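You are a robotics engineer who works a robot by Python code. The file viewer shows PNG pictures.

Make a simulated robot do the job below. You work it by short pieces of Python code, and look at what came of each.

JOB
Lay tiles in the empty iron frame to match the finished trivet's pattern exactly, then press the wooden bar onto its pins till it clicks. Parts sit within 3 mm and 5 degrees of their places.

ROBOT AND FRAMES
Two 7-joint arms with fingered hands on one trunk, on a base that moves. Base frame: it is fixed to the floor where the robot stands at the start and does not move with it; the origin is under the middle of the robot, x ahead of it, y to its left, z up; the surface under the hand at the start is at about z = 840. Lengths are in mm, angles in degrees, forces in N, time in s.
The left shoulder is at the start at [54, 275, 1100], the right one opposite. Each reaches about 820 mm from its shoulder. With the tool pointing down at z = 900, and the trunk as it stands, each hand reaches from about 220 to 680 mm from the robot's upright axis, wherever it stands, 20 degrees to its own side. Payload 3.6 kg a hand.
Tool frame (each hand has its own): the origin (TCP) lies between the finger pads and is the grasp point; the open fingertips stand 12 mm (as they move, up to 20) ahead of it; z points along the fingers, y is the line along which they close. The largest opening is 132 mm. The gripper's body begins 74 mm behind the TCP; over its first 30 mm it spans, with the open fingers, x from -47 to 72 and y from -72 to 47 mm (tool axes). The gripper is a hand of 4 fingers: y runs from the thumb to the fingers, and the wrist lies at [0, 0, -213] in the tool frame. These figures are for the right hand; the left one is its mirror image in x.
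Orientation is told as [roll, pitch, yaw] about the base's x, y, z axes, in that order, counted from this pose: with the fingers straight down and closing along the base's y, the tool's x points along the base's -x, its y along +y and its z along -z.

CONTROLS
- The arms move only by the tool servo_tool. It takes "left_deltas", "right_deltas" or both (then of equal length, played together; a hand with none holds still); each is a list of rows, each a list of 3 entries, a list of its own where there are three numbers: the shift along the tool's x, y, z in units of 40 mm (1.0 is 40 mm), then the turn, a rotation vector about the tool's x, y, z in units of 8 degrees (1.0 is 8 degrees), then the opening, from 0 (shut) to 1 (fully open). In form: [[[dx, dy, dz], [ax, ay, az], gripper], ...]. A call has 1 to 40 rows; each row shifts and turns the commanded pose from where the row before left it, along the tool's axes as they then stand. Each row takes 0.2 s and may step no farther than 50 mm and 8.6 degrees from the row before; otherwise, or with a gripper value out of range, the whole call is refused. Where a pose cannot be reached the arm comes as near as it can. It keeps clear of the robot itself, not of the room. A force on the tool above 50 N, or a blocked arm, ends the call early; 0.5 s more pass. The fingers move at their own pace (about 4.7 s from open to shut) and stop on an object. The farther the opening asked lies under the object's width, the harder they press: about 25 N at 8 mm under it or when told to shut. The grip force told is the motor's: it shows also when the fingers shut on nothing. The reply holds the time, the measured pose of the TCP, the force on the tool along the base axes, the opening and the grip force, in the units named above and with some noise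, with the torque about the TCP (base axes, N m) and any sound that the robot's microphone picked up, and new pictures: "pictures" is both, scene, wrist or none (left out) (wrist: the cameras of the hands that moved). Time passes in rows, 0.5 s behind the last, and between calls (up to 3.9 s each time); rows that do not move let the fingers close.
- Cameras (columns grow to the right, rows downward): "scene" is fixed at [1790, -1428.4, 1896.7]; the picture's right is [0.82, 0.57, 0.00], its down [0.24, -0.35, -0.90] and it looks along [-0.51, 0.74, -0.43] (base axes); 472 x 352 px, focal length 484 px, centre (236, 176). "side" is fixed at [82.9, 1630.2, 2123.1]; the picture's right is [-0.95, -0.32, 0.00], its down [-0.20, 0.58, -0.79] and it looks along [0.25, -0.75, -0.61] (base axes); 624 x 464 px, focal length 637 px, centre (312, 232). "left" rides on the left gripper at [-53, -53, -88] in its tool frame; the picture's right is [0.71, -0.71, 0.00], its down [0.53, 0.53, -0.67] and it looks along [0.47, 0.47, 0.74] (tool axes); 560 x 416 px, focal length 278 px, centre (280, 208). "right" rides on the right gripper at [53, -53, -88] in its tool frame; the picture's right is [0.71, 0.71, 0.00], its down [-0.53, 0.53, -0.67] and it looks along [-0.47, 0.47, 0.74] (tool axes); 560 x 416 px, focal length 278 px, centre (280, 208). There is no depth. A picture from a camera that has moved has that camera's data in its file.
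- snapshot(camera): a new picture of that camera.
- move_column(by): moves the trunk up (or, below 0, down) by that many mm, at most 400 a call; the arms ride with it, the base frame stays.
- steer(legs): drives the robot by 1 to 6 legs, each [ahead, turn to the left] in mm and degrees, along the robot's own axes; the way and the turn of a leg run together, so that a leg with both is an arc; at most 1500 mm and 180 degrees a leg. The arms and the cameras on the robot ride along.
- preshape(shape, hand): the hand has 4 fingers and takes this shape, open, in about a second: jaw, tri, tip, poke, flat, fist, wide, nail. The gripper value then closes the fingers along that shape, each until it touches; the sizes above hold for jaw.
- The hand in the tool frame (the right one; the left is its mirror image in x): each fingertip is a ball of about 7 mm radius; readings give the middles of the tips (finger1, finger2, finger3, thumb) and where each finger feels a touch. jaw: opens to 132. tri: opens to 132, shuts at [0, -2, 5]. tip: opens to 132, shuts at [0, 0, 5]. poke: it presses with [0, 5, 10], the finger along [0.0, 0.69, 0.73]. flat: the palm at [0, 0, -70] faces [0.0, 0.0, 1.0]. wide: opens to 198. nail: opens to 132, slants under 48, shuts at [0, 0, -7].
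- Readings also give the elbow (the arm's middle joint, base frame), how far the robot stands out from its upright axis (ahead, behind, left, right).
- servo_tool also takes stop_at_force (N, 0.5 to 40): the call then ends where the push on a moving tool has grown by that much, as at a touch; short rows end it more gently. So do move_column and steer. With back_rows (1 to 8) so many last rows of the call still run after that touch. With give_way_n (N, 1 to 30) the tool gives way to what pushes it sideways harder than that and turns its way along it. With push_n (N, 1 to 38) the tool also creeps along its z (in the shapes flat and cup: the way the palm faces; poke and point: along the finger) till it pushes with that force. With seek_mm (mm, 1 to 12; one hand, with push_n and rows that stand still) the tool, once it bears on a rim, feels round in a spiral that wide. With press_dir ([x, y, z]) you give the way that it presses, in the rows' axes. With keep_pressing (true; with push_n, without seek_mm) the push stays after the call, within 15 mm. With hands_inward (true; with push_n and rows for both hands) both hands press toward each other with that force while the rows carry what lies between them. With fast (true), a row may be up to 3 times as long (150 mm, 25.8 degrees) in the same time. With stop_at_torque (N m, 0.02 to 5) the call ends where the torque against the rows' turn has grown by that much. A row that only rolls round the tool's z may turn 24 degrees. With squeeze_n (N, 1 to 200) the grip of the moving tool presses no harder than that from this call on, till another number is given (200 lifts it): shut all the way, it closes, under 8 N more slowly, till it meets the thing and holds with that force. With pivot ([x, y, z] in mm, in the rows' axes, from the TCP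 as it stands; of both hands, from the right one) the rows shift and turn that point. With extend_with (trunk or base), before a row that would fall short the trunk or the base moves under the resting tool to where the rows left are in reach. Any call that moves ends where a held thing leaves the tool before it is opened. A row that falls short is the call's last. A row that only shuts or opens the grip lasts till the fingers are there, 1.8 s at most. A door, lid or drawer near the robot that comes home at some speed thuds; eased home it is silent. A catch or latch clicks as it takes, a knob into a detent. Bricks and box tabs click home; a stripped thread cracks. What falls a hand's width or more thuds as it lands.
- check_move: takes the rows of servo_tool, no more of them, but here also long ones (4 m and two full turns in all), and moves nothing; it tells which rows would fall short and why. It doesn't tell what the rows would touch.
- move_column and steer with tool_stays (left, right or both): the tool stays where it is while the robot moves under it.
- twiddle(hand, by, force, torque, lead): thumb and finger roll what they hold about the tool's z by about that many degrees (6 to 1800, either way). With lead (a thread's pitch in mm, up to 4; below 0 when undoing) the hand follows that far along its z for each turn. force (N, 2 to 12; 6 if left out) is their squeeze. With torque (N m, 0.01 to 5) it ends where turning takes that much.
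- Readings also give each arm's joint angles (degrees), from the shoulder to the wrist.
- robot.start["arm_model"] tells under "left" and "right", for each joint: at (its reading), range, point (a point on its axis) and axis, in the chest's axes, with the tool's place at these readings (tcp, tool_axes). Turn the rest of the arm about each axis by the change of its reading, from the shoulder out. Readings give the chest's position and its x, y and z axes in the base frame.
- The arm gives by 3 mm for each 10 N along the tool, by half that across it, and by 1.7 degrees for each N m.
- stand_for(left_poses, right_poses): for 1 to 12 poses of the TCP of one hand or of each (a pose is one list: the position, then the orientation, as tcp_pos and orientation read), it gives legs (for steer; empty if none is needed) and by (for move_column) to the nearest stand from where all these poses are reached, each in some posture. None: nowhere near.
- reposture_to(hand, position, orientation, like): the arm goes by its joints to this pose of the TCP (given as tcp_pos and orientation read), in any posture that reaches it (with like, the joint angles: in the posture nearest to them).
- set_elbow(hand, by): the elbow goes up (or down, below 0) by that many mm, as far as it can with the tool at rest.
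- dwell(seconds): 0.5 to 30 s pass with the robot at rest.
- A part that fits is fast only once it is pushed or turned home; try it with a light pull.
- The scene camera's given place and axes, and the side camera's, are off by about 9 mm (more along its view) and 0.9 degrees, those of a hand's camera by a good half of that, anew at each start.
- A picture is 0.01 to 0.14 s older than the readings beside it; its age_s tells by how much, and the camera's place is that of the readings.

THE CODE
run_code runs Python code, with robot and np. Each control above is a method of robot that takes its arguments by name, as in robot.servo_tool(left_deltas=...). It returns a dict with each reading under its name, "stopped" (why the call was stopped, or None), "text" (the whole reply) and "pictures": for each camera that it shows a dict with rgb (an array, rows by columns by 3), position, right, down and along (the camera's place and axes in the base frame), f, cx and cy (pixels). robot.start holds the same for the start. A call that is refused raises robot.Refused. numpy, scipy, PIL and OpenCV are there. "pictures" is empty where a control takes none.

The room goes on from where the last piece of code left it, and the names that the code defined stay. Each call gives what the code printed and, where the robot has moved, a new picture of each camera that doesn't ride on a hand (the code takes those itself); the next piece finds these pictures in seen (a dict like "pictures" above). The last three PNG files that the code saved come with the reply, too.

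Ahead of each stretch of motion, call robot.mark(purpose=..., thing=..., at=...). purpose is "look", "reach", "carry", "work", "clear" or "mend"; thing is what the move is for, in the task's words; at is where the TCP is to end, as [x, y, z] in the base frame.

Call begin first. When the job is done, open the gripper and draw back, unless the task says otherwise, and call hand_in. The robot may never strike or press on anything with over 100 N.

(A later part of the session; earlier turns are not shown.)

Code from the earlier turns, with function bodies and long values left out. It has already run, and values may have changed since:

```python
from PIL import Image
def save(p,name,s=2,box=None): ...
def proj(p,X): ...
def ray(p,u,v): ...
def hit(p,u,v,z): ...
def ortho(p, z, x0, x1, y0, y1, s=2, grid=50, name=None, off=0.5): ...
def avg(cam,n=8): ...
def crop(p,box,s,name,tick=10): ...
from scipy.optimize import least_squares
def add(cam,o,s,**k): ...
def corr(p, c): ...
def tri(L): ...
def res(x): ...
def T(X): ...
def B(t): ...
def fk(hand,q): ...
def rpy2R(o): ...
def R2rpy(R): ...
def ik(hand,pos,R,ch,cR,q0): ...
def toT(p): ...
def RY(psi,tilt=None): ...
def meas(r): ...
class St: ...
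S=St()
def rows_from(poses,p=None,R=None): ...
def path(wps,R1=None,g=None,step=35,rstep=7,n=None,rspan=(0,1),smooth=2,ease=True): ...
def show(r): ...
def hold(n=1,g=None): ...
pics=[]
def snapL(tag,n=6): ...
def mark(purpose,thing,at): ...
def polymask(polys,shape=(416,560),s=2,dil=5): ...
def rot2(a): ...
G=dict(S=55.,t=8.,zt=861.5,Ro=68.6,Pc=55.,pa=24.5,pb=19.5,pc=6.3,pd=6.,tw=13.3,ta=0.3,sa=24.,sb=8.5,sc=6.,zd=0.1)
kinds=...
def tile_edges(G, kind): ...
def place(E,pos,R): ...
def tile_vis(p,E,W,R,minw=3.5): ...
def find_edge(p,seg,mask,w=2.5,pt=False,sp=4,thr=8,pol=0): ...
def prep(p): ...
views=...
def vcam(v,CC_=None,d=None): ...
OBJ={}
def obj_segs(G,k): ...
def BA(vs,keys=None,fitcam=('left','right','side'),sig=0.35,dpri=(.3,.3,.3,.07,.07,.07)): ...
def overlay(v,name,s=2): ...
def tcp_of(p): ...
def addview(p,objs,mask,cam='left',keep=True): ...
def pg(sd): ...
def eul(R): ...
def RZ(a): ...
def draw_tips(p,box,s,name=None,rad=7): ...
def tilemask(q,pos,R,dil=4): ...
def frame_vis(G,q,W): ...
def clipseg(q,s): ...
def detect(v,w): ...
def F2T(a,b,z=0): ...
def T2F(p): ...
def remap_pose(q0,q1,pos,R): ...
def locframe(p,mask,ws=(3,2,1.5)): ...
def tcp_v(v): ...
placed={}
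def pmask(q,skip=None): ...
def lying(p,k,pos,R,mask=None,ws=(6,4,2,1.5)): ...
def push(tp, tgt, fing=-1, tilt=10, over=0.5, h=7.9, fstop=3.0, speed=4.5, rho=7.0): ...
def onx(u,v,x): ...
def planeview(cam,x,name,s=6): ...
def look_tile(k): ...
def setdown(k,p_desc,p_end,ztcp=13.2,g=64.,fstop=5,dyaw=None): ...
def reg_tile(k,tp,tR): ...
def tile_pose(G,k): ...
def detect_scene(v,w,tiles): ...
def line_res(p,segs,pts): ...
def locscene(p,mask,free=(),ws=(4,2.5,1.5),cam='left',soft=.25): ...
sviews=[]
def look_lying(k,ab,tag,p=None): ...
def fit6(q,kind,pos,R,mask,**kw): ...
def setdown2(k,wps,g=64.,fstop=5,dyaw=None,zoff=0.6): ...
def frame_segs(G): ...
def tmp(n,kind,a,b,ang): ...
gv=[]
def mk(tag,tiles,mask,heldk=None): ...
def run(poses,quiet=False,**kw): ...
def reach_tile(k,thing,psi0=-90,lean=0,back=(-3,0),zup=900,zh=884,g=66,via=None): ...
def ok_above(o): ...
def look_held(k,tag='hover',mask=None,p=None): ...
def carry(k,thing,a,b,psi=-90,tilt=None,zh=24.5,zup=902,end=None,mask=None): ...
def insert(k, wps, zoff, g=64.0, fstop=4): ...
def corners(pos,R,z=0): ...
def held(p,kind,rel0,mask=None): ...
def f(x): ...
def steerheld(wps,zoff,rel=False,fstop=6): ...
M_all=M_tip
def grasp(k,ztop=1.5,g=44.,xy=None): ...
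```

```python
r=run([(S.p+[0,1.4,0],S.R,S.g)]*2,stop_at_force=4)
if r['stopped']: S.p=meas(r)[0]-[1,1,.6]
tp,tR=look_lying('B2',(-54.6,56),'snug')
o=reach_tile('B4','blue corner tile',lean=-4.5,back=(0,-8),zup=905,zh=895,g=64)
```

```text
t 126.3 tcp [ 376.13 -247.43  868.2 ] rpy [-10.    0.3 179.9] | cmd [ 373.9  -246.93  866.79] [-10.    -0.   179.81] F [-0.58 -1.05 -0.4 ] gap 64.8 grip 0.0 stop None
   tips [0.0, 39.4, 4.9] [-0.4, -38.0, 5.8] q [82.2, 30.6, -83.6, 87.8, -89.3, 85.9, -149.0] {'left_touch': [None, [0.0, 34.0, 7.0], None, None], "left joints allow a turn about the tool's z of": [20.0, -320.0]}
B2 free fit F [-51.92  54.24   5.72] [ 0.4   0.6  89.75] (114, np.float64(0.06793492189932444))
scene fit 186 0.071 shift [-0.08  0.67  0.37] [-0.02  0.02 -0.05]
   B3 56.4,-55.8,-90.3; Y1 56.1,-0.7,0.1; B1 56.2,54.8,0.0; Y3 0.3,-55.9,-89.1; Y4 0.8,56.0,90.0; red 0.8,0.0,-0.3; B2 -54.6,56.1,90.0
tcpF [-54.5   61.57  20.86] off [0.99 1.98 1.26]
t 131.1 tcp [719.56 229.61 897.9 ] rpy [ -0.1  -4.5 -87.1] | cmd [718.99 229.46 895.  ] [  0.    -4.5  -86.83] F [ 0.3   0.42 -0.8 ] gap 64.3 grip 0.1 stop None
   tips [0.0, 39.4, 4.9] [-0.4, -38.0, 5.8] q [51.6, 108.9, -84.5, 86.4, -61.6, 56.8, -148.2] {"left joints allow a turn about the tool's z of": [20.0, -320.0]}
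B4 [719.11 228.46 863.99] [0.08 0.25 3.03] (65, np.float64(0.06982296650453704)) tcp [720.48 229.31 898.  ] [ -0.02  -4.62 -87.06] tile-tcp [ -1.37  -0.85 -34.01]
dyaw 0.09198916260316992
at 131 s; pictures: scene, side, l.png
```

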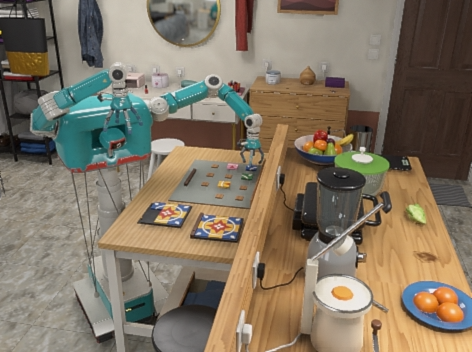

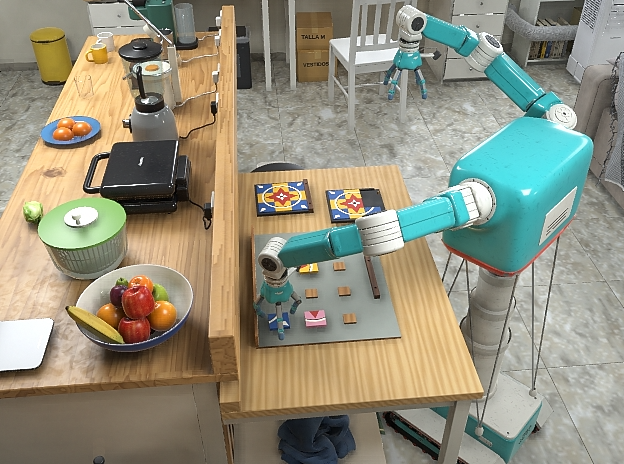

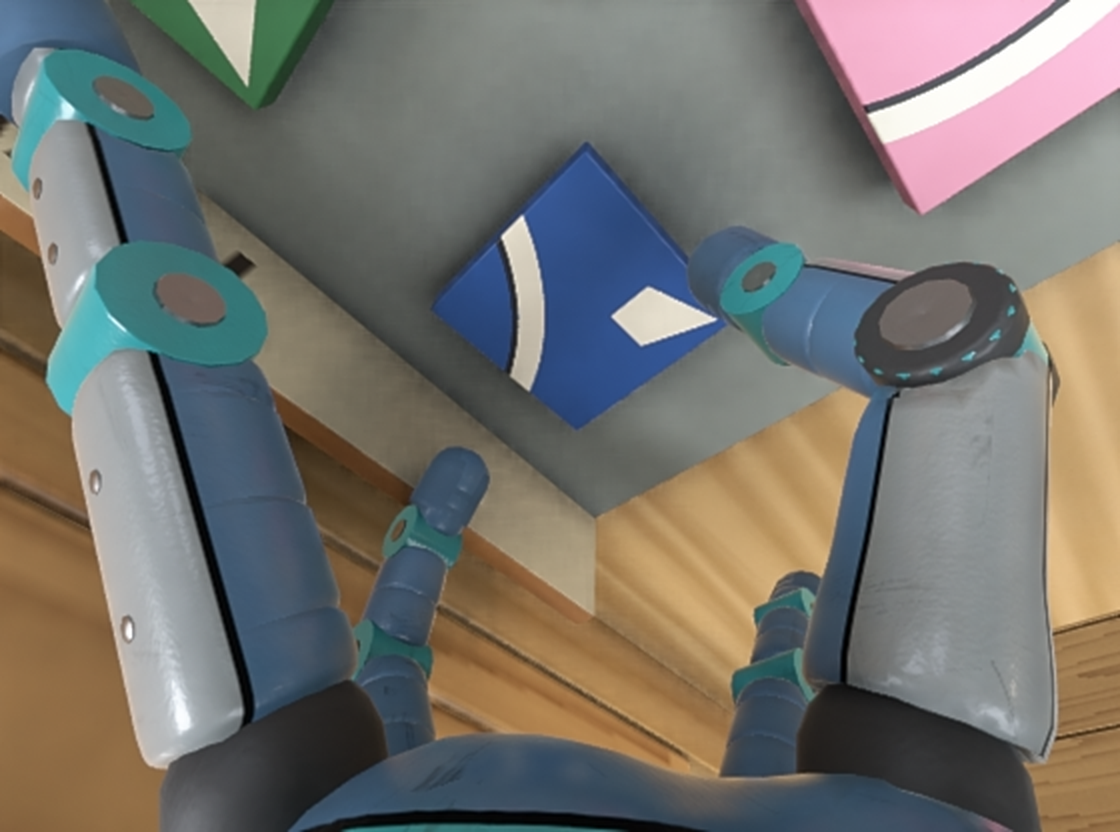

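```python
o=grasp('B4',xy=(718.0,229.3))
if S.r['left_grasp_force']>7 and 48<S.r['left_finger_gap']<55:
    o=carry('B4','blue corner tile',-58,-31,psi=0,tilt=[0,-6,0],zh=26,zup=908,end=(-55,-31))
```

```text
t 133.5 tcp [720.34 230.14 869.  ] rpy [  0.2  -4.6 -87. ] | cmd [718.  229.3 864.5] [  0.    -4.5  -86.74] F [-0.55 -0.74  0.7 ] gap 50.9 grip 9.4 stop None
   tips [0.0, 31.4, 4.4] [-0.4, -32.5, 5.0] q [49.1, 106.2, -85.8, 85.4, -61.5, 52.4, -148.4] {'left_mean force': [-2.15, -0.96, 1.44], 'left_touch': [None, [-0.3, 27.2, 4.9], None, [-0.2, -27.9, 4.5]], 'right_mean force': [-0.27, -0.13, -0.02], "left joints allow a turn about the tool's z of": [20.0, -320.0]}
[[-86.1, -0.1, -1.2], [0.0, 31.4, 4.4], [86.8, -0.2, -1.1], [-0.4, -32.5, 5.0]]
held: pos [720.83 227.91 862.69] eul [ 0.15  0.12 93.04] in tool [-0.48  0.29  4.22] (149, np.float64(0.07490675152431583))
t 139.4 tcp [ 371.74 -336.23  873.6 ] rpy [ 0.1 -6.3 -0.1] | cmd [ 370.2  -337.52  872.99] [ 0.01 -6.   -0.1 ] F [-0.31  0.03 -1.5 ] gap 51.1 grip 10.3 stop None
   tips [0.0, 31.4, 4.4] [-0.4, -32.5, 5.0] q [83.8, 19.9, -80.2, 73.6, -99.6, 83.6, 28.6] {'left_touch': [None, [0.1, 26.3, 5.3], None, [-0.4, -27.9, 5.7]], "left joints allow a turn about the tool's z of": [200.0, -160.0]}
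[[-84.2, 0.3, -0.4], [0.0, 31.4, 4.4], [74.7, 0.5, 4.5], [-0.4, -32.5, 5.0]]
held: pos [ 370.08 -336.19  869.48] eul [  0.23   0.4  179.96] in tool [1.67 0.19 4.27] (161, np.float64(0.1418873199451313))
scene fit 195 0.103 shift [ 2.52 -0.17 -0.01] [-0.02  0.01 -0.09]
   B3 56.4,-55.8,-90.3; Y1 56.1,-0.7,0.1; B1 56.1,54.8,-0.0; Y3 0.3,-55.8,-89.3; Y4 0.8,56.0,90.0; red 0.8,-0.0,-0.3; B2 -54.6,56.1,90.0
B4 top F [-56.74 -29.82  22.3 ] mid F [-56.71 -29.84  18.1 ] eul [-0.19 -0.42  0.04] tcpF [-55.54 -30.02  26.72] off [3.56 0.97 0.92]
at 139 s; pictures: scene, side, l.png
```

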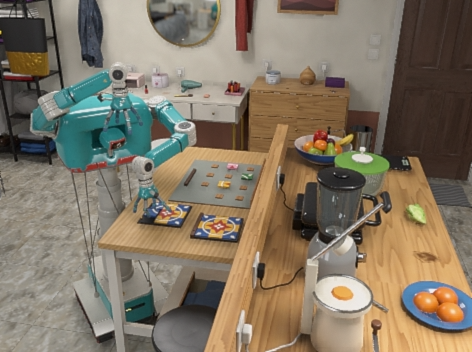

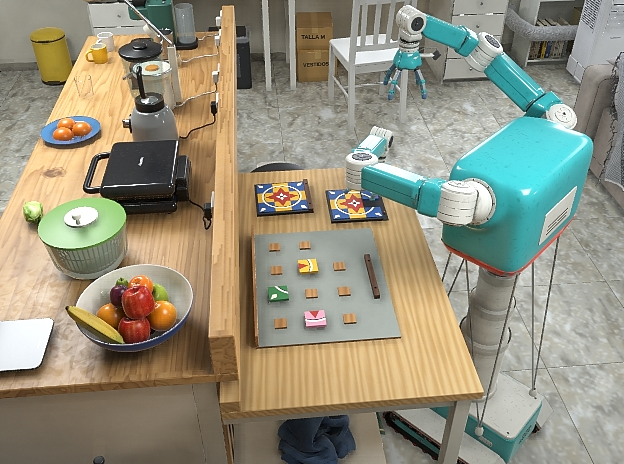

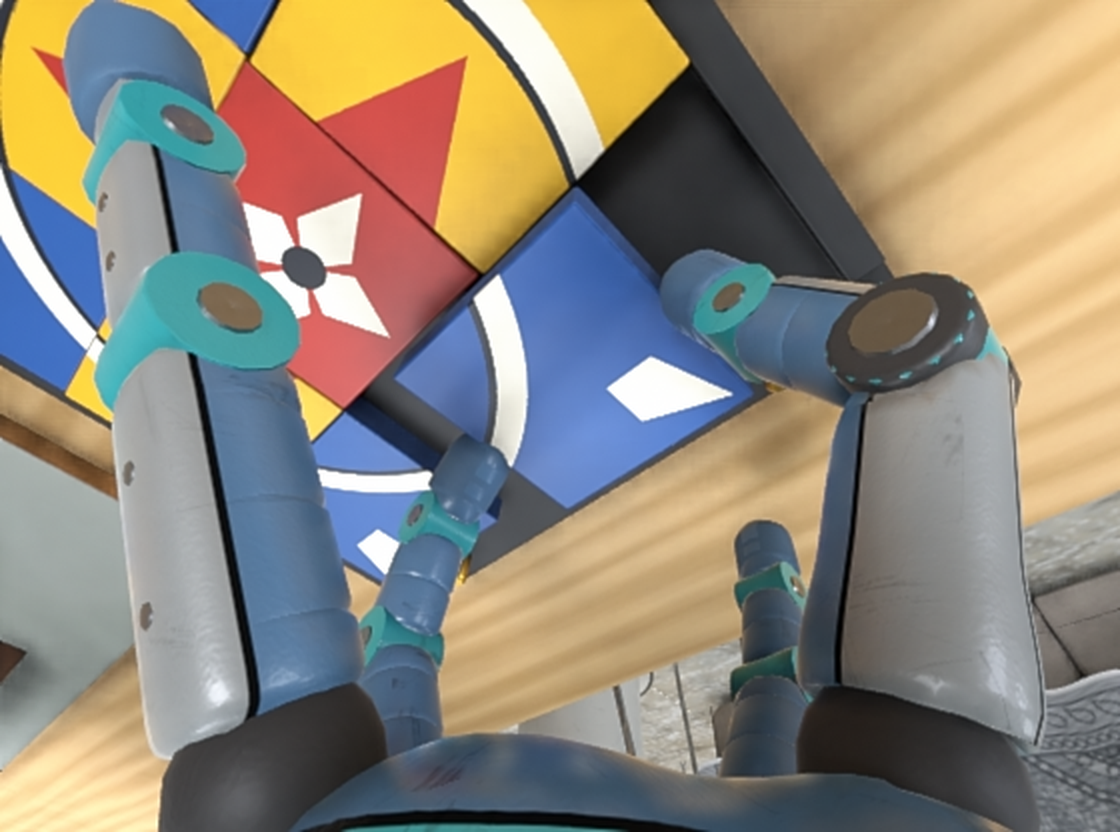

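```python
o=setdown2('B4',[(-57.6,-30,21),(-57.8,-30.5,17),(-57.8,-30.5,14.3),(-56,-30.5,13.8),(-54.1,-30.5,13.8)],zoff=.5)
```

```text
t 142.0 tcp [ 374.72 -336.91  861.8 ] rpy [ 0.  -6.3 -0.1] | cmd [ 372.81 -338.19  860.49] [ 0.01 -6.   -0.19] F [ 0.66  0.25 -0.7 ] gap 63.8 grip 0.1 stop None
   tips [-0.3, 38.4, 5.3] [0.5, -38.8, 4.8] q [82.8, 19.3, -80.9, 72.2, -100.4, 82.5, 27.9] {'left_mean force': [-0.88, -0.08, -0.05], 'right_mean force': [-0.01, 0.14, 0.13], "left joints allow a turn about the tool's z of": [200.0, -170.0]}
[[-93.6, 0.1, -6.9], [-0.3, 38.4, 5.3], [95.6, -0.4, -8.8], [0.5, -38.8, 4.8]]
B4 free fit F [-56.5  -31.26   6.65] [ -1.87   1.64 178.73] (145, np.float64(0.13627067417736666))
scene fit 239 0.1 shift [ 0.65  1.03 -0.32] [-0.14  0.08 -0.06]
   B3 56.4,-55.8,-90.3; Y1 56.1,-0.7,0.1; B1 56.1,55.0,-0.1; Y3 0.5,-55.9,-90.1; Y4 0.8,56.0,90.0; red 0.6,-0.1,-0.2; B2 -54.7,56.2,90.0; B4 -54.3,-30.8,179.8
tcpF [-52.94 -31.03  14.47] off [3.55 0.63 1.17]
at 142 s; pictures: scene, side, l.png
```

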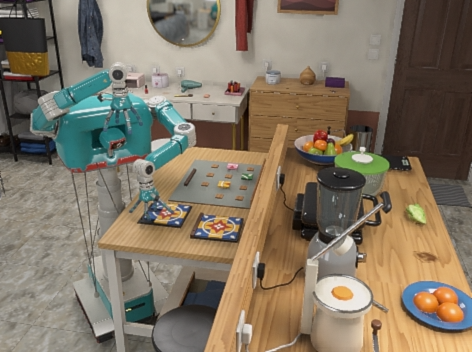

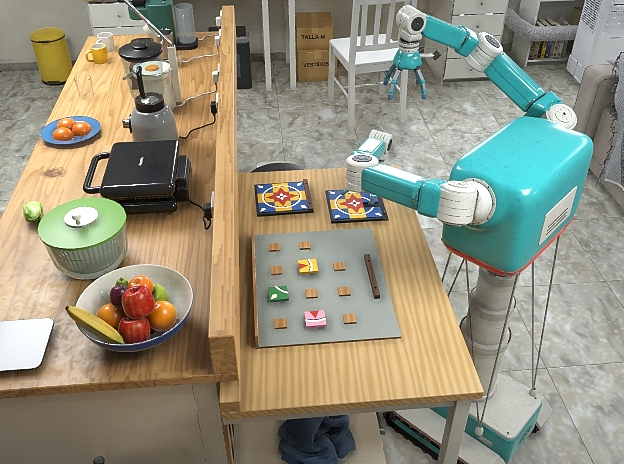

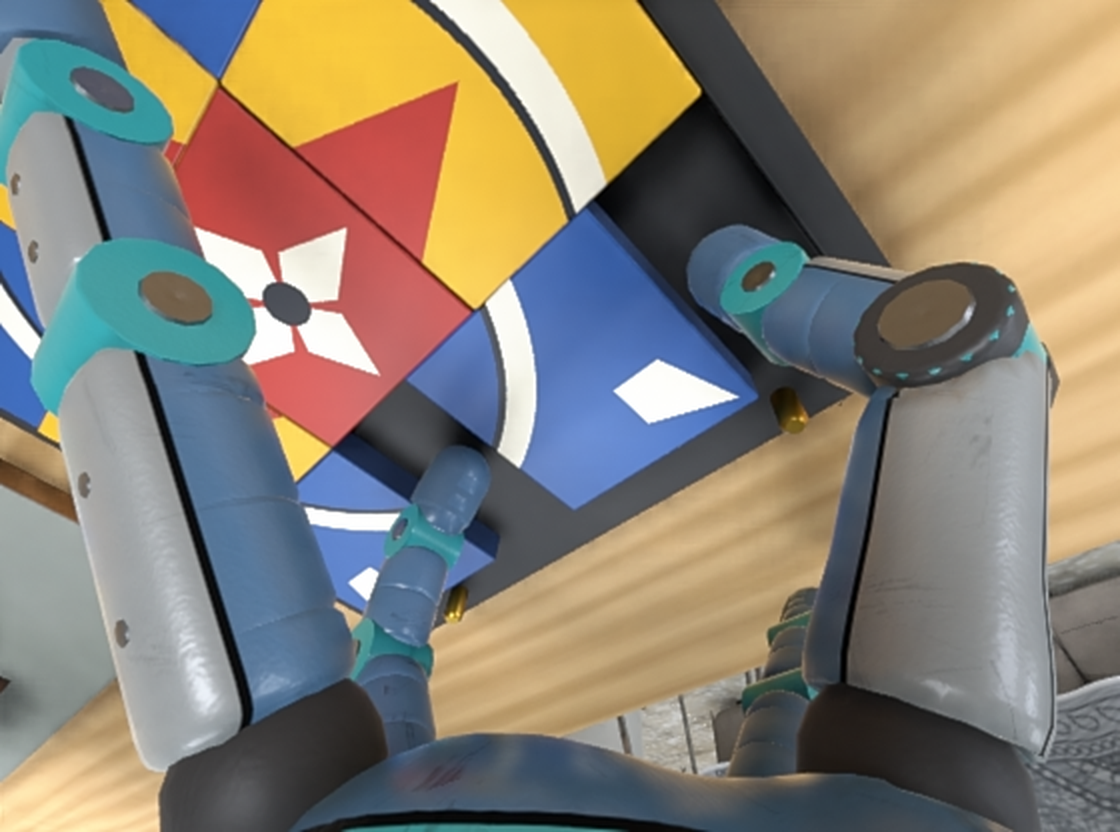

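```python
S.off=np.array([2.3,0.7,0.6]); mark('work','blue corner tile',F2T(-55,-61,867))
r=push(F2T(-54.8,-30.8),F2T(-54.8,-56.1),fing=1,over=0.9,rho=5.8,h=8.3,fstop=4)
tp,tR=look_lying('B4',(-54.6,-56),'push')
```

```text
t 144.4 tcp [ 373.3  -368.62  868.2 ] rpy [-10.1  -0.1  -0. ] | cmd [ 372.16 -368.52  866.59] [-10.    -0.    -0.19] F [0.59 0.83 0.6 ] gap 64.9 grip 0.1 stop None
   tips [0.0, 40.2, 4.8] [0.5, -38.8, 4.8] q [80.4, 21.7, -77.2, 73.1, -101.9, 73.2, 25.8] {'left_touch': [None, [-0.2, 33.8, 6.4], None, None], "left joints allow a turn about the tool's z of": [190.0, -150.0]}
B4 free fit F [-55.78 -55.39   9.07] [  0.21  -0.12 179.96] (92, np.float64(0.05276337644838213))
scene fit 120 0.07 shift [ 0.63 -0.66 -0.74] [0.04 0.01 0.03]
   B3 56.4,-55.8,-90.3; Y1 56.1,-0.7,0.1; B1 56.1,55.0,-0.1; Y3 0.4,-56.0,-90.0; Y4 0.8,56.2,90.0; red 0.6,-0.1,-0.2; B2 -54.7,56.2,90.0; B4 -55.1,-56.1,179.9
tcpF [-54.22 -61.99  20.81] off [2.89 0.   1.41]
at 144 s; pictures: scene, side, l.png
```

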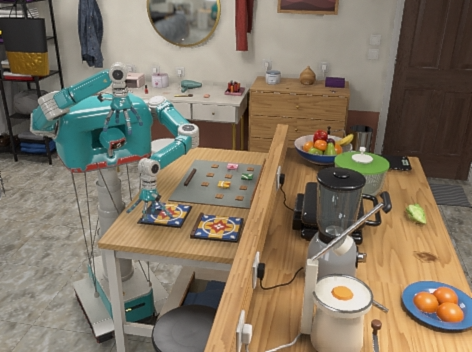

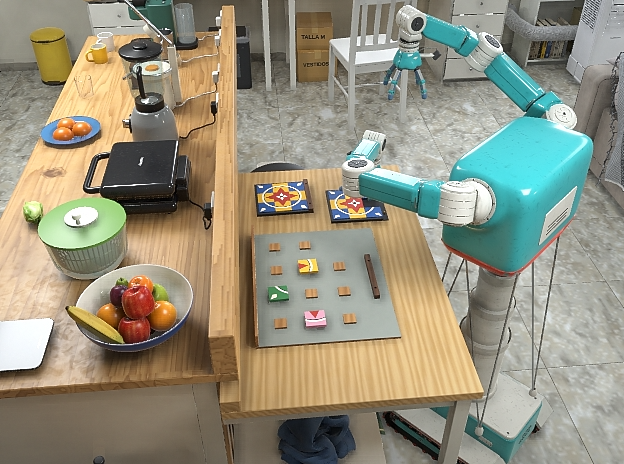

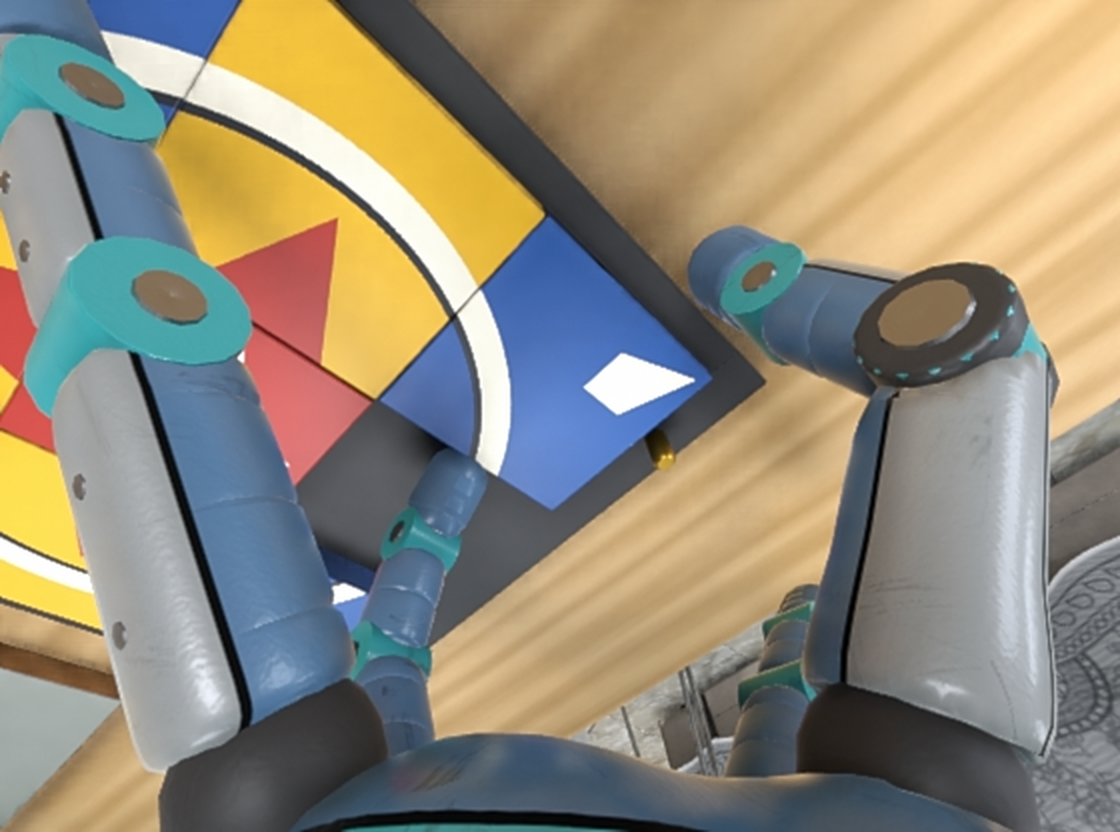

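```python
o=reach_tile('Y2','yellow edge tile',lean=0,back=(0,8),zup=903,zh=886,g=66)
if o and o[3]<.15 and np.abs(S.rel[:2]).max()<5:
    o=grasp('Y2',xy=(618.8,10.0))
    if S.r['left_grasp_force']>7 and 48<S.r['left_finger_gap']<55:
        o=carry('Y2','yellow edge tile',-121,0.5,psi=-95,zh=24,end=(-92.5,0))
```

```text
t 148.7 tcp [619.26  10.58 888.9 ] rpy [  0.2   0.2 -87.9] | cmd [619.26  10.19 886.  ] [  0.   0. -88.] F [ 0.14 -0.17 -0.5 ] gap 65.8 grip 0.0 stop None
   tips [0.0, 40.2, 4.8] [0.5, -38.8, 4.8] q [61.7, 88.4, -75.4, 107.0, -88.5, 70.2, -97.5] {"left joints allow a turn about the tool's z of": [70.0, -270.0]}
Y2 [619.28   8.92 862.99] [0.04 0.19 2.07] (153, np.float64(0.044101969091476484)) tcp [620.14   9.59 888.37] [  0.2    0.2  -88.01] tile-tcp [ -0.86  -0.67 -25.38]
dyaw 0.07991197058601074
t 151.1 tcp [620.93  11.37 867.7 ] rpy [  0.2   0.2 -87.9] | cmd [618.8  10.  864.5] [  0.     0.   -87.92] F [-0.38 -0.6  -0.2 ] gap 51.0 grip 10.1 stop None
   tips [-0.1, 32.2, 4.5] [-0.3, -30.8, 4.9] q [59.8, 86.8, -76.2, 105.9, -90.4, 68.0, -97.2] {'left_mean force': [-0.08, 0.02, 0.01], 'left_touch': [None, [0.1, 27.4, 4.6], None, [0.2, -27.0, 4.6]], 'right_mean force': [-0.2, 0.14, -0.02], "left joints allow a turn about the tool's z of": [70.0, -260.0]}
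[[-81.8, -0.2, 0.9], [-0.1, 32.2, 4.5], [83.3, -0.2, 0.0], [-0.3, -30.8, 4.9]]
held: pos [621.79   9.77 864.15] eul [   0.05   -0.07 -178.03] in tool [-0.94  1.36  3.82] (219, np.float64(0.061486194276493475))
t 155.2 tcp [ 308.5  -304.96  871.7 ] rpy [  0.1   0.1 -95. ] | cmd [ 307.23 -305.96  870.99] [  0.    0.  -95.1] F [ 0.78  0.52 -0.4 ] gap 51.0 grip 10.0 stop None
   tips [-0.1, 32.2, 4.5] [-0.3, -30.8, 4.9] q [82.8, 21.5, -79.5, 86.1, -96.7, 82.3, -56.2] {'left_touch': [None, [-0.1, 28.5, 4.4], None, [-0.1, -27.6, 5.5]], "left joints allow a turn about the tool's z of": [110.0, -230.0]}
[[-75.7, -0.2, 3.6], [-0.1, 32.2, 4.5], [74.8, -0.6, 4.4], [-0.3, -30.8, 4.9]]
held: pos [ 309.89 -305.67  868.56] eul [ -0.56   0.21 174.96] in tool [-0.93  1.47  3.9 ] (218, np.float64(0.1306166235887502))
scene fit 204 0.094 shift [-0.58 -1.36 -1.24] [0.06 0.05 0.08]
   B3 56.4,-55.9,-90.3; Y1 56.1,-0.7,0.1; B1 56.1,55.0,-0.1; Y3 0.4,-55.6,-90.0; Y4 0.8,56.2,90.0; red 0.6,-0.1,-0.2; B2 -54.9,56.0,90.0; B4 -54.8,-56.0,179.8
Y2 top F [-120.16   -0.55   20.05] mid F [-120.15   -0.51   15.85] eul [ 0.58 -0.1  -5.07] tcpF [-121.55    0.49   23.95] off [ 0.55 -0.01  0.15]
at 155 s; pictures: scene, side, l.png
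```

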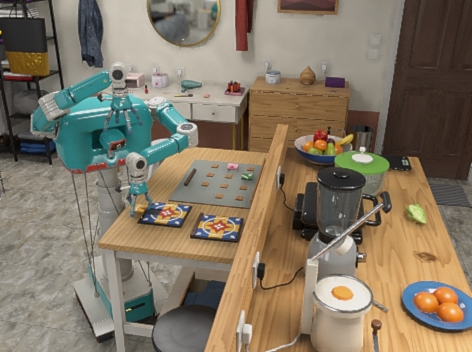

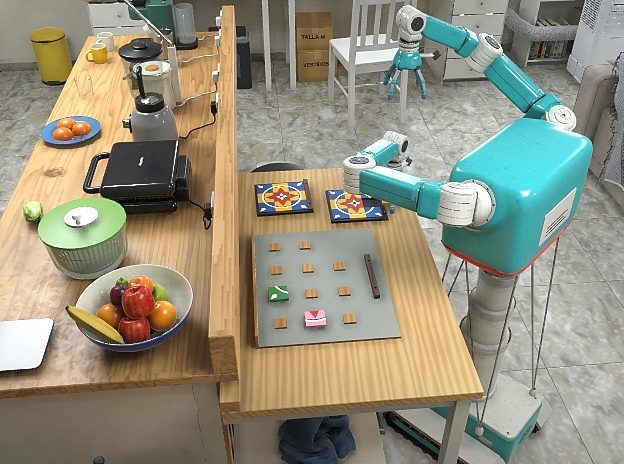

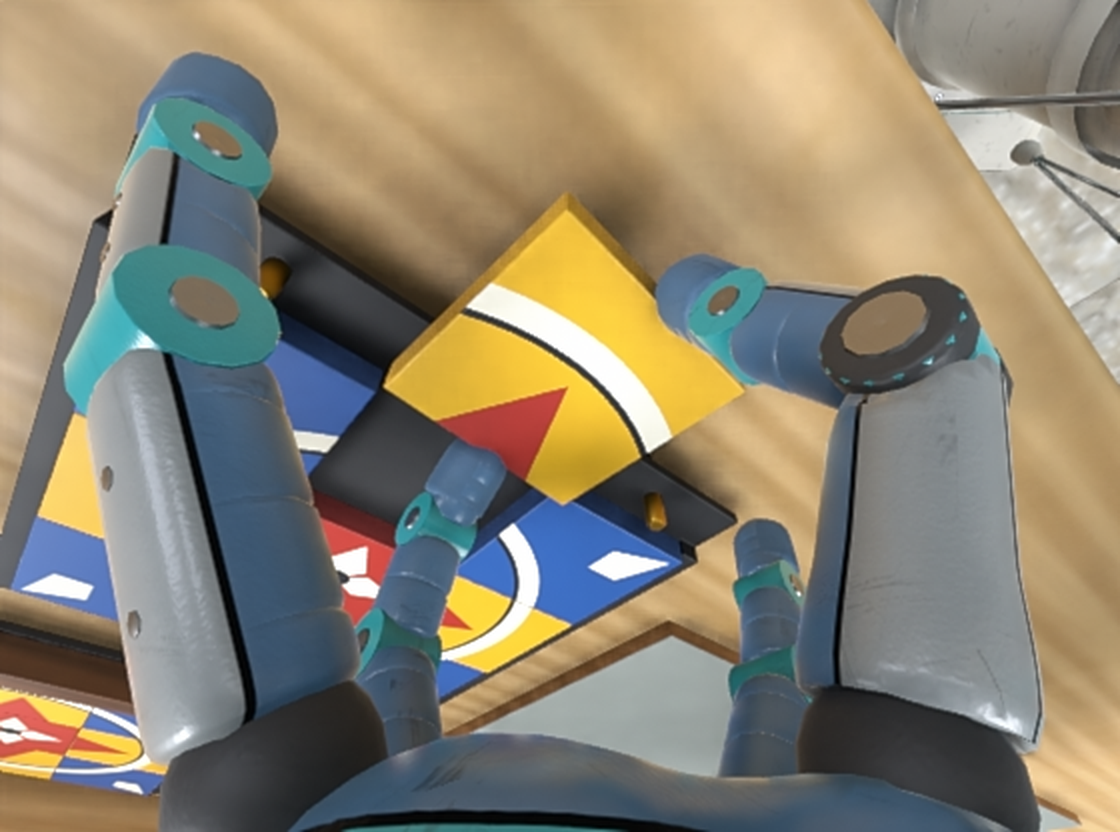

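```python
r=steerheld([(-117,.2,19,-5.1),(-113,.8,15.5,-5.1),(-110,.8,14.8,-5.1),(-109.5,1.2,14.8,-5.1),(-109.5,3.2,14.8,-5.1)],zoff=.3,fstop=4)
hp,hR=look_held('Y2','left'); print(corners(hp,hR@RZ(180),-6))
for k in('B2','B4'): print(k,corners(*placed[k])[:,:2].round(2).tolist())
q=vcam(S.v); print(S.r['left_fingertips'])
```

```text
t 156.8 tcp [ 318.49 -300.79  861.4 ] rpy [  0.1   0.  -95. ] | cmd [ 317.89 -302.26  861.69] [  0.     0.   -95.19] F [-0.02 -0.54 -0.8 ] gap 51.0 grip 10.1 stop None
   tips [-0.1, 32.2, 4.5] [-0.3, -30.8, 4.9] q [81.7, 22.8, -80.1, 86.2, -97.4, 81.3, -57.4] {'left_mean force': [-0.26, -0.47, -0.48], 'left_touch': [None, [0.3, 28.9, 5.4], None, [-0.2, -26.8, 4.3]], 'right_mean force': [0.14, 0.35, -0.01], "left joints allow a turn about the tool's z of": [110.0, -240.0]}
held: pos [ 320.91 -303.11  857.55] eul [ -0.44   0.19 174.82] in tool [-0.97  1.45  3.86] (220, np.float64(0.1256935489042474))
scene fit 223 0.084 shift [-0.6  -0.14  1.08] [ 0.18  0.01 -0.02]
   B3 56.4,-55.9,-90.3; Y1 56.1,-0.7,0.1; B1 56.1,55.0,-0.1; Y3 0.4,-55.7,-90.0; Y4 0.8,56.2,90.0; red 0.6,0.0,-0.2; B2 -55.0,56.0,90.0; B4 -54.7,-55.7,179.9
Y2 top F [-109.25    3.06   11.21] mid F [-109.24    3.08    7.01] eul [ 0.31 -0.07 -5.16] tcpF [-110.61    4.15   15.06] off [ 0.83 -0.07  0.56]
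[[ -84.35  -26.69    5.09]
 [ -79.46   27.98    5.39]
 [-134.13   32.87    5.32]
 [-139.02  -21.8     5.02]]
B2 [[-27.56, 83.48], [-82.44, 83.48], [-82.44, 28.59], [-27.55, 28.59]]
B4 [[-82.14, -28.23], [-82.24, -83.12], [-27.35, -83.21], [-27.25, -28.32]]
[[-75.7, -0.2, 3.6], [-0.1, 32.2, 4.5], [74.8, -0.6, 4.4], [-0.3, -30.8, 4.9]]
at 157 s; pictures: scene, side, l.png
```

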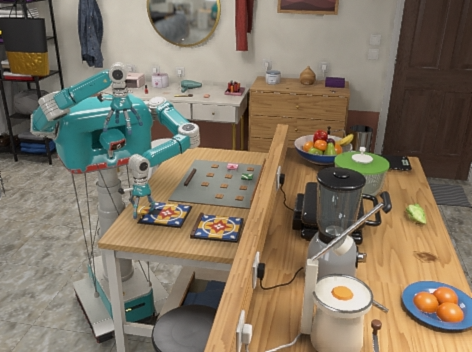

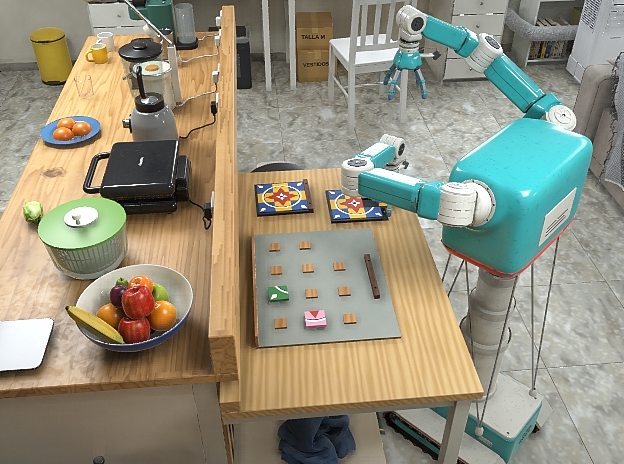

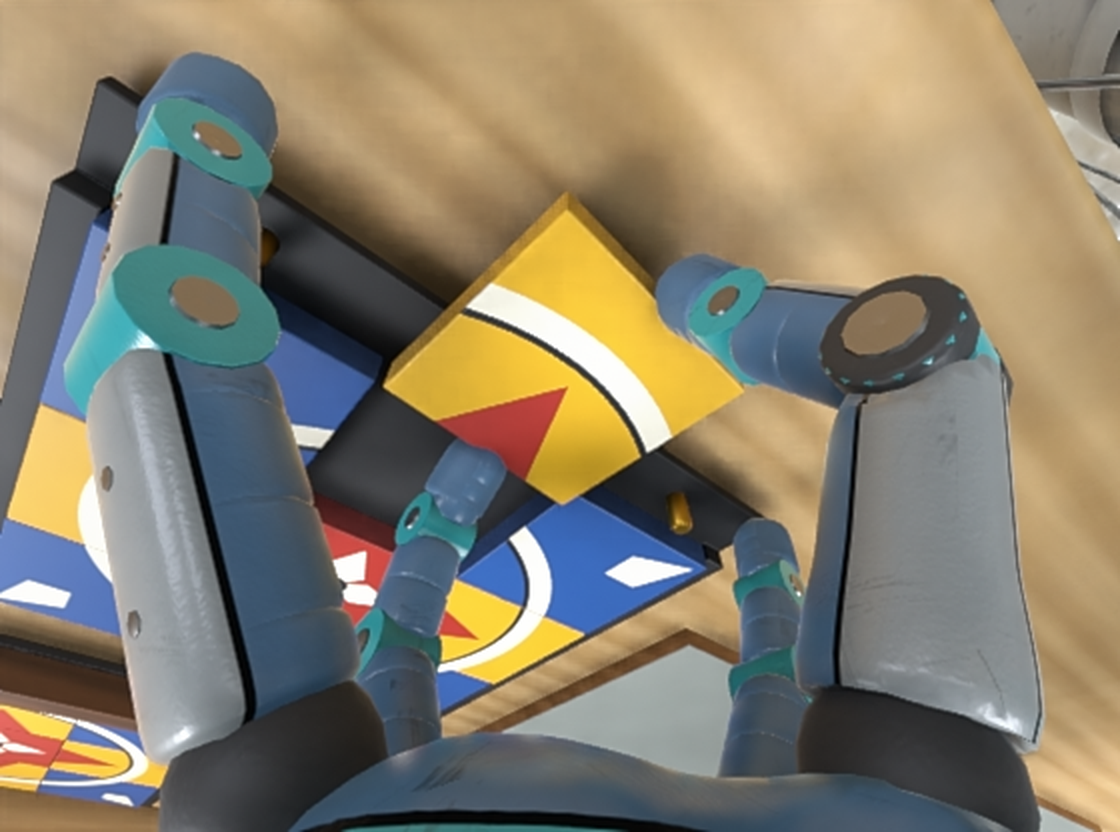

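```python
r=steerheld([(-108,2.2,14.6,-3.2),(-106,1.3,14.5,-1.4),(-102.5,.6,14.3,0),(-97,.3,14,0),(-92.5,.2,13.6,0),(-90,.2,13.2,0)],zoff=.4,rel=True,fstop=4)
print(r['left_fingertips'])
if r['stopped']: look_held('Y2','stopped')
else:
    tp,tR=look_lying('Y2',(-90,0.3),'rel'); f=T2F(tp)
    if abs(f[1])<1.3 and abs(f[0]+90)<3:
        S.off=np.array([1.0,0.9,0.4]); mark('work','yellow edge tile',F2T(-51,0,867))
        r=push(tp,F2T(-54.5,0.),over=0.7,rho=6.6,h=8.5)
        tp,tR=look_lying('Y2',(-54.6,0) if not r['stopped'] else (T2F(meas(r)[0])[0]-4,0),'push')
```

```text
t 159.7 tcp [ 339.94 -304.29  861.5 ] rpy [  0.1   0.3 -90. ] | cmd [ 337.04 -305.28  859.99] [  0.     0.   -90.08] F [ 0.07 -0.58 -0.8 ] gap 62.9 grip 0.2 stop None
   tips [0.1, 37.7, 4.6] [-0.3, -37.4, 4.8] q [81.3, 24.0, -79.8, 84.1, -96.9, 81.2, -55.8] {'left_mean force': [0.06, 0.16, -0.22], 'right_mean force': [0.08, -0.04, -0.11], "left joints allow a turn about the tool's z of": [110.0, -230.0]}
[[-96.2, 0.1, -8.4], [0.1, 37.7, 4.6], [93.6, 0.1, -9.4], [-0.3, -37.4, 4.8]]
Y2 free fit F [-88.92   0.88   8.47] [  0.14  -0.06 179.78] (202, np.float64(0.09841123690599499))
scene fit 262 0.077 shift [-0.19 -0.24  0.07] [ 0.06 -0.01 -0.02]
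   B3 56.4,-55.9,-90.3; Y1 56.1,-0.7,0.1; B1 56.1,55.0,-0.1; Y3 0.4,-55.7,-90.0; Y4 0.7,56.1,90.0; red 0.7,0.0,-0.2; B2 -54.9,56.0,90.0; B4 -54.8,-55.6,179.8; Y2 -89.1,0.6,179.8
tcpF [-90.62   1.41  13.8 ] off [1.67 0.2  1.  ]
t 162.5 tcp [ 377.69 -306.89  868.9 ] rpy [ 10.1  -0.1 -90. ] | cmd [ 378.03 -307.43  866.99] [ 10.     0.   -90.08] F [-1.   -0.76 -1.2 ] gap 64.1 grip 0.0 stop None
   tips [0.1, 37.7, 4.6] [0.7, -39.3, 5.7] q [84.5, 24.6, -83.6, 83.7, -101.8, 83.6, -54.7] {'left_touch': [None, None, None, [0.7, -34.4, 6.4]], "left joints allow a turn about the tool's z of": [110.0, -240.0]}
Y2 free fit F [-54.08   0.08   8.27] [ -0.05   0.01 179.76] (168, np.float64(0.07999145503019138))
scene fit 240 0.076 shift [-0.59 -0.05  0.33] [ 0.09 -0.03 -0.05]
   B3 56.4,-55.9,-90.3; Y1 56.0,-0.5,0.0; B1 56.1,54.9,-0.1; Y3 0.6,-55.8,-90.1; Y4 0.7,56.1,90.0; red 0.6,0.1,-0.2; B2 -54.9,56.1,90.0; B4 -54.9,-55.8,179.9; Y2 -54.6,-0.1,180.0
tcpF [-50.86  -1.33  20.66] off [ 0.44 -0.43  0.86]
at 163 s; pictures: scene, side, l.png
```

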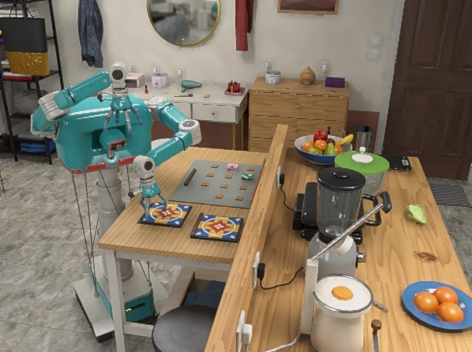

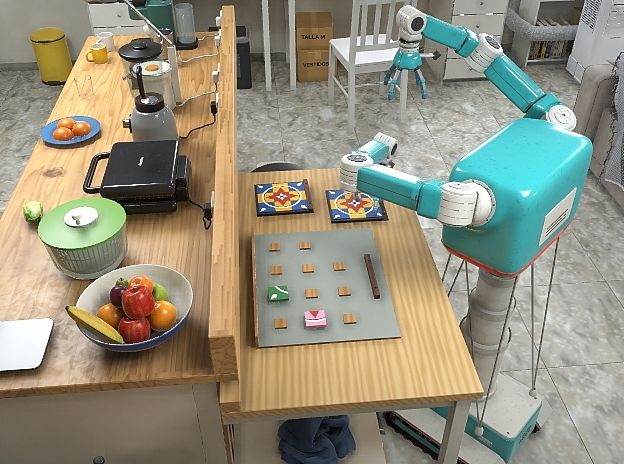

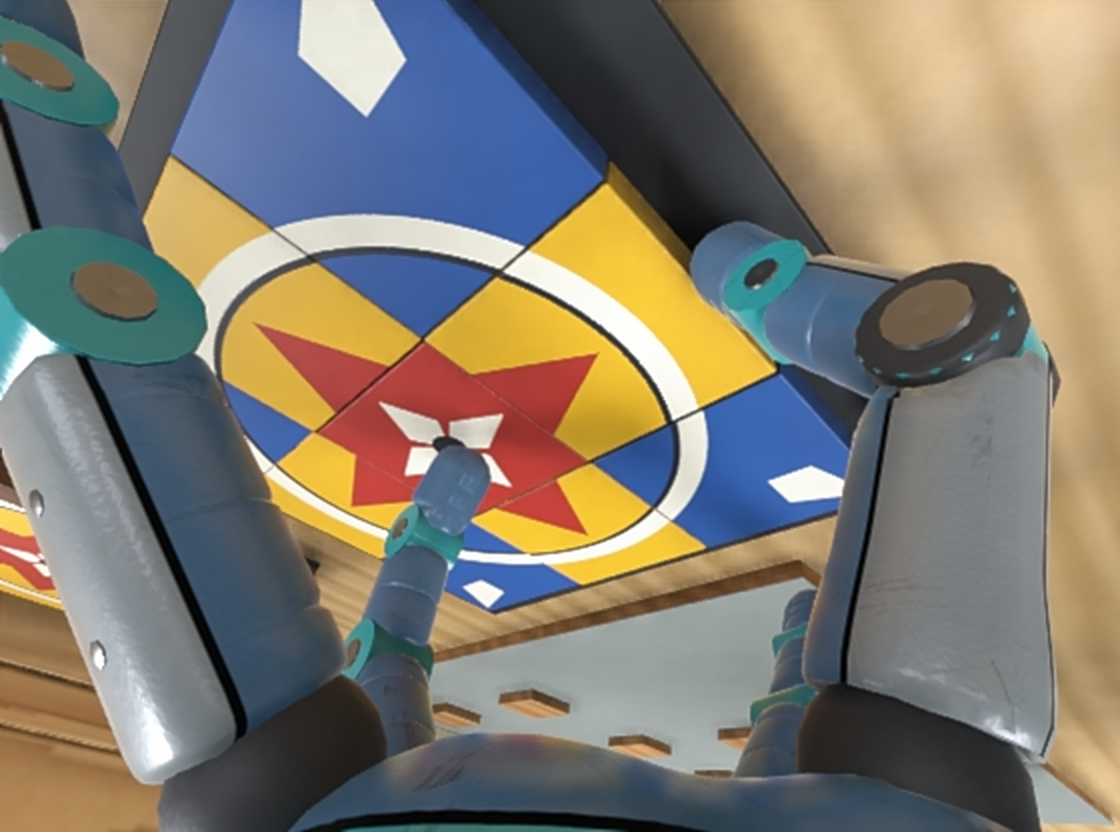

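```python
sv={v['p']['tag']:v for v in sviews}
def refit(tag):
    return vcam(sv[tag])
for v_ in gv[-2:]: sv[v_['p']['tag']]=v_
Lp=[('hoverB1',1008,82),('stoppedB1',1087,64),('hoverY3',1030,453),('hoverY4',812,215),('hoverred',808,461),('hoverB2',540,162),('relB2',531,178),('pushB2',431,265)]
Rp=[('hoverY3',826,118),('hoverred',468,27),('relB4',795,423),('pushB4',664,462)]
pins=[]
for LL in (Lp,Rp):
    Xp=tri([(refit(t),u/2,v/2) for t,u,v in LL]); pins.append(Xp); print(T2F(Xp),[np.round(proj(refit(t),Xp)-[u/2,v/2],1).tolist() for t,u,v in LL])
q=refit('pushB2'); print('floor corner',T2F(hit(q,501/2,84/2,G['Fzf'])),'rim end',T2F(hit(q,574/2,168/2,G['Fzr'])))
G.update(Wu=434.5,Wv=65.,Wa=0.,WL=91.5,WW=8.,WH=12.,Wz=863.)
def bar_local(G):
    l,w,h=G['WL'],G['WW'],G['WH']; cs=[(w,-l),(w,l),(-w,l),(-w,-l)]; E=[]
    for i in range(4):
        a,b=cs[i],cs[(i+1)%4]; E+=[((*a,0),(*b,0),'top',i),((*a,-h),(*b,-h),'bot',i)]
    return E
def bar_segs(G): return place(bar_local(G),np.array([G['Wu'],G['Wv'],G['Wz']]),RZ(G['Wa']))
def box_vis(q,W,R):
    sel=[]
    for i in range(4):
        n=R@np.array([[1,0,0],[0,1,0],[-1,0,0],[0,-1,0]][i]); facing=(q['position']-W[2*i].mean(0))@n>0
        if ((W[2*i]-q['position'])@q['along']).max()<35: continue
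        w=abs(line_res(q,W[2*i][None],proj(q,clipseg(q,W[2*i+1]).mean(0))[None])[0])
        if not facing or w>4: sel.append(2*i)
        if facing and w>3: sel.append(2*i+1)
    return sel
OBJ['bar']=(bar_segs,lambda G,q,W:box_vis(q,W,RZ(G['Wa'])))
byt={p['tag']:p for p in pics}
bv=[]
for i in (0,1,2,3,4,6):
    v=dict(views[i]); v['objs']=['bar']; bv.append(v)
for w in (5,3,2,1.5):
    for v in bv: detect(v,w)
    D0=[v['d'].copy() for v in bv]
    ks=['Wu','Wv','Wa','WL','WW','WH','Wz']
    def f(x):
        g=dict(G); g.update(zip(ks,x)); W=bar_segs(g)
        return np.concatenate([line_res(vcam(v),W[v['m']['bar'][:,0].astype(int)],v['m']['bar'][:,1:3])-G['biasleft']*v['m']['bar'][:,3] for v in bv if v['m']])
    s=least_squares(f,[G[k] for k in ks],loss='cauchy',f_scale=w/5); G.update(zip(ks,s.x))
print(dict(zip(ks,s.x.round(2))),np.median(abs(s.fun)))
ortho(vcam(views[1]),G['Wz'],405,465,-45,175,5,grid=10,name='a.png')
im1=crop(byt['gripY3'],(440,0,560,120),5,None); im2=crop(byt['stoppedB1'],(500,0,560,60),10,None)
Image.fromarray(np.hstack([im1,im2])).save('b.png'); overlay(bv[2],'c.png')
ps=path([S.p+[-4,0,36],[434,65,905],[434,65,864]],RY(-90),g=36,step=40)
print(robot.check_move(left_deltas=rows_from(ps))['text'])
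```

```text
[-91.7   59.99  10.35] [[-2.1, 1.4], [-1.4, 0.2], [1.6, 0.6], [-0.0, -1.5], [0.2, 0.1], [0.2, -0.1], [-0.2, -1.0], [0.1, 0.7]]
[-91.54 -60.2   10.22] [[-0.1, -1.2], [-0.7, 0.2], [-0.3, 1.1], [-0.4, -0.3]]
floor corner [-101.38   91.52    0.  ] rim end [-83.06  91.06   5.34]
{'Wu': np.float64(434.68), 'Wv': np.float64(65.47), 'Wa': np.float64(0.01), 'WL': np.float64(91.69), 'WW': np.float64(7.96), 'WH': np.float64(15.13), 'Wz': np.float64(862.62)} 0.12836719018318
left hand would fall short: row 11, 12 (row 11: joint 4, 6 at its end (1 is at the shoulder); short by 5.0 mm and 0.0 degrees; another posture of the arm reaches the last pose; with extend_with the robot looks for a place from which the rows are in reach)
left fingertips at the last pose, as now bent (base frame): [[410.0, 151.0, 875.0], [405.0, 255.0, 861.0], [331.0, 327.0, 875.0], [335.0, 223.0, 861.0]]
at 163 s; pictures: scene, side, a.png, b.png, c.png
```

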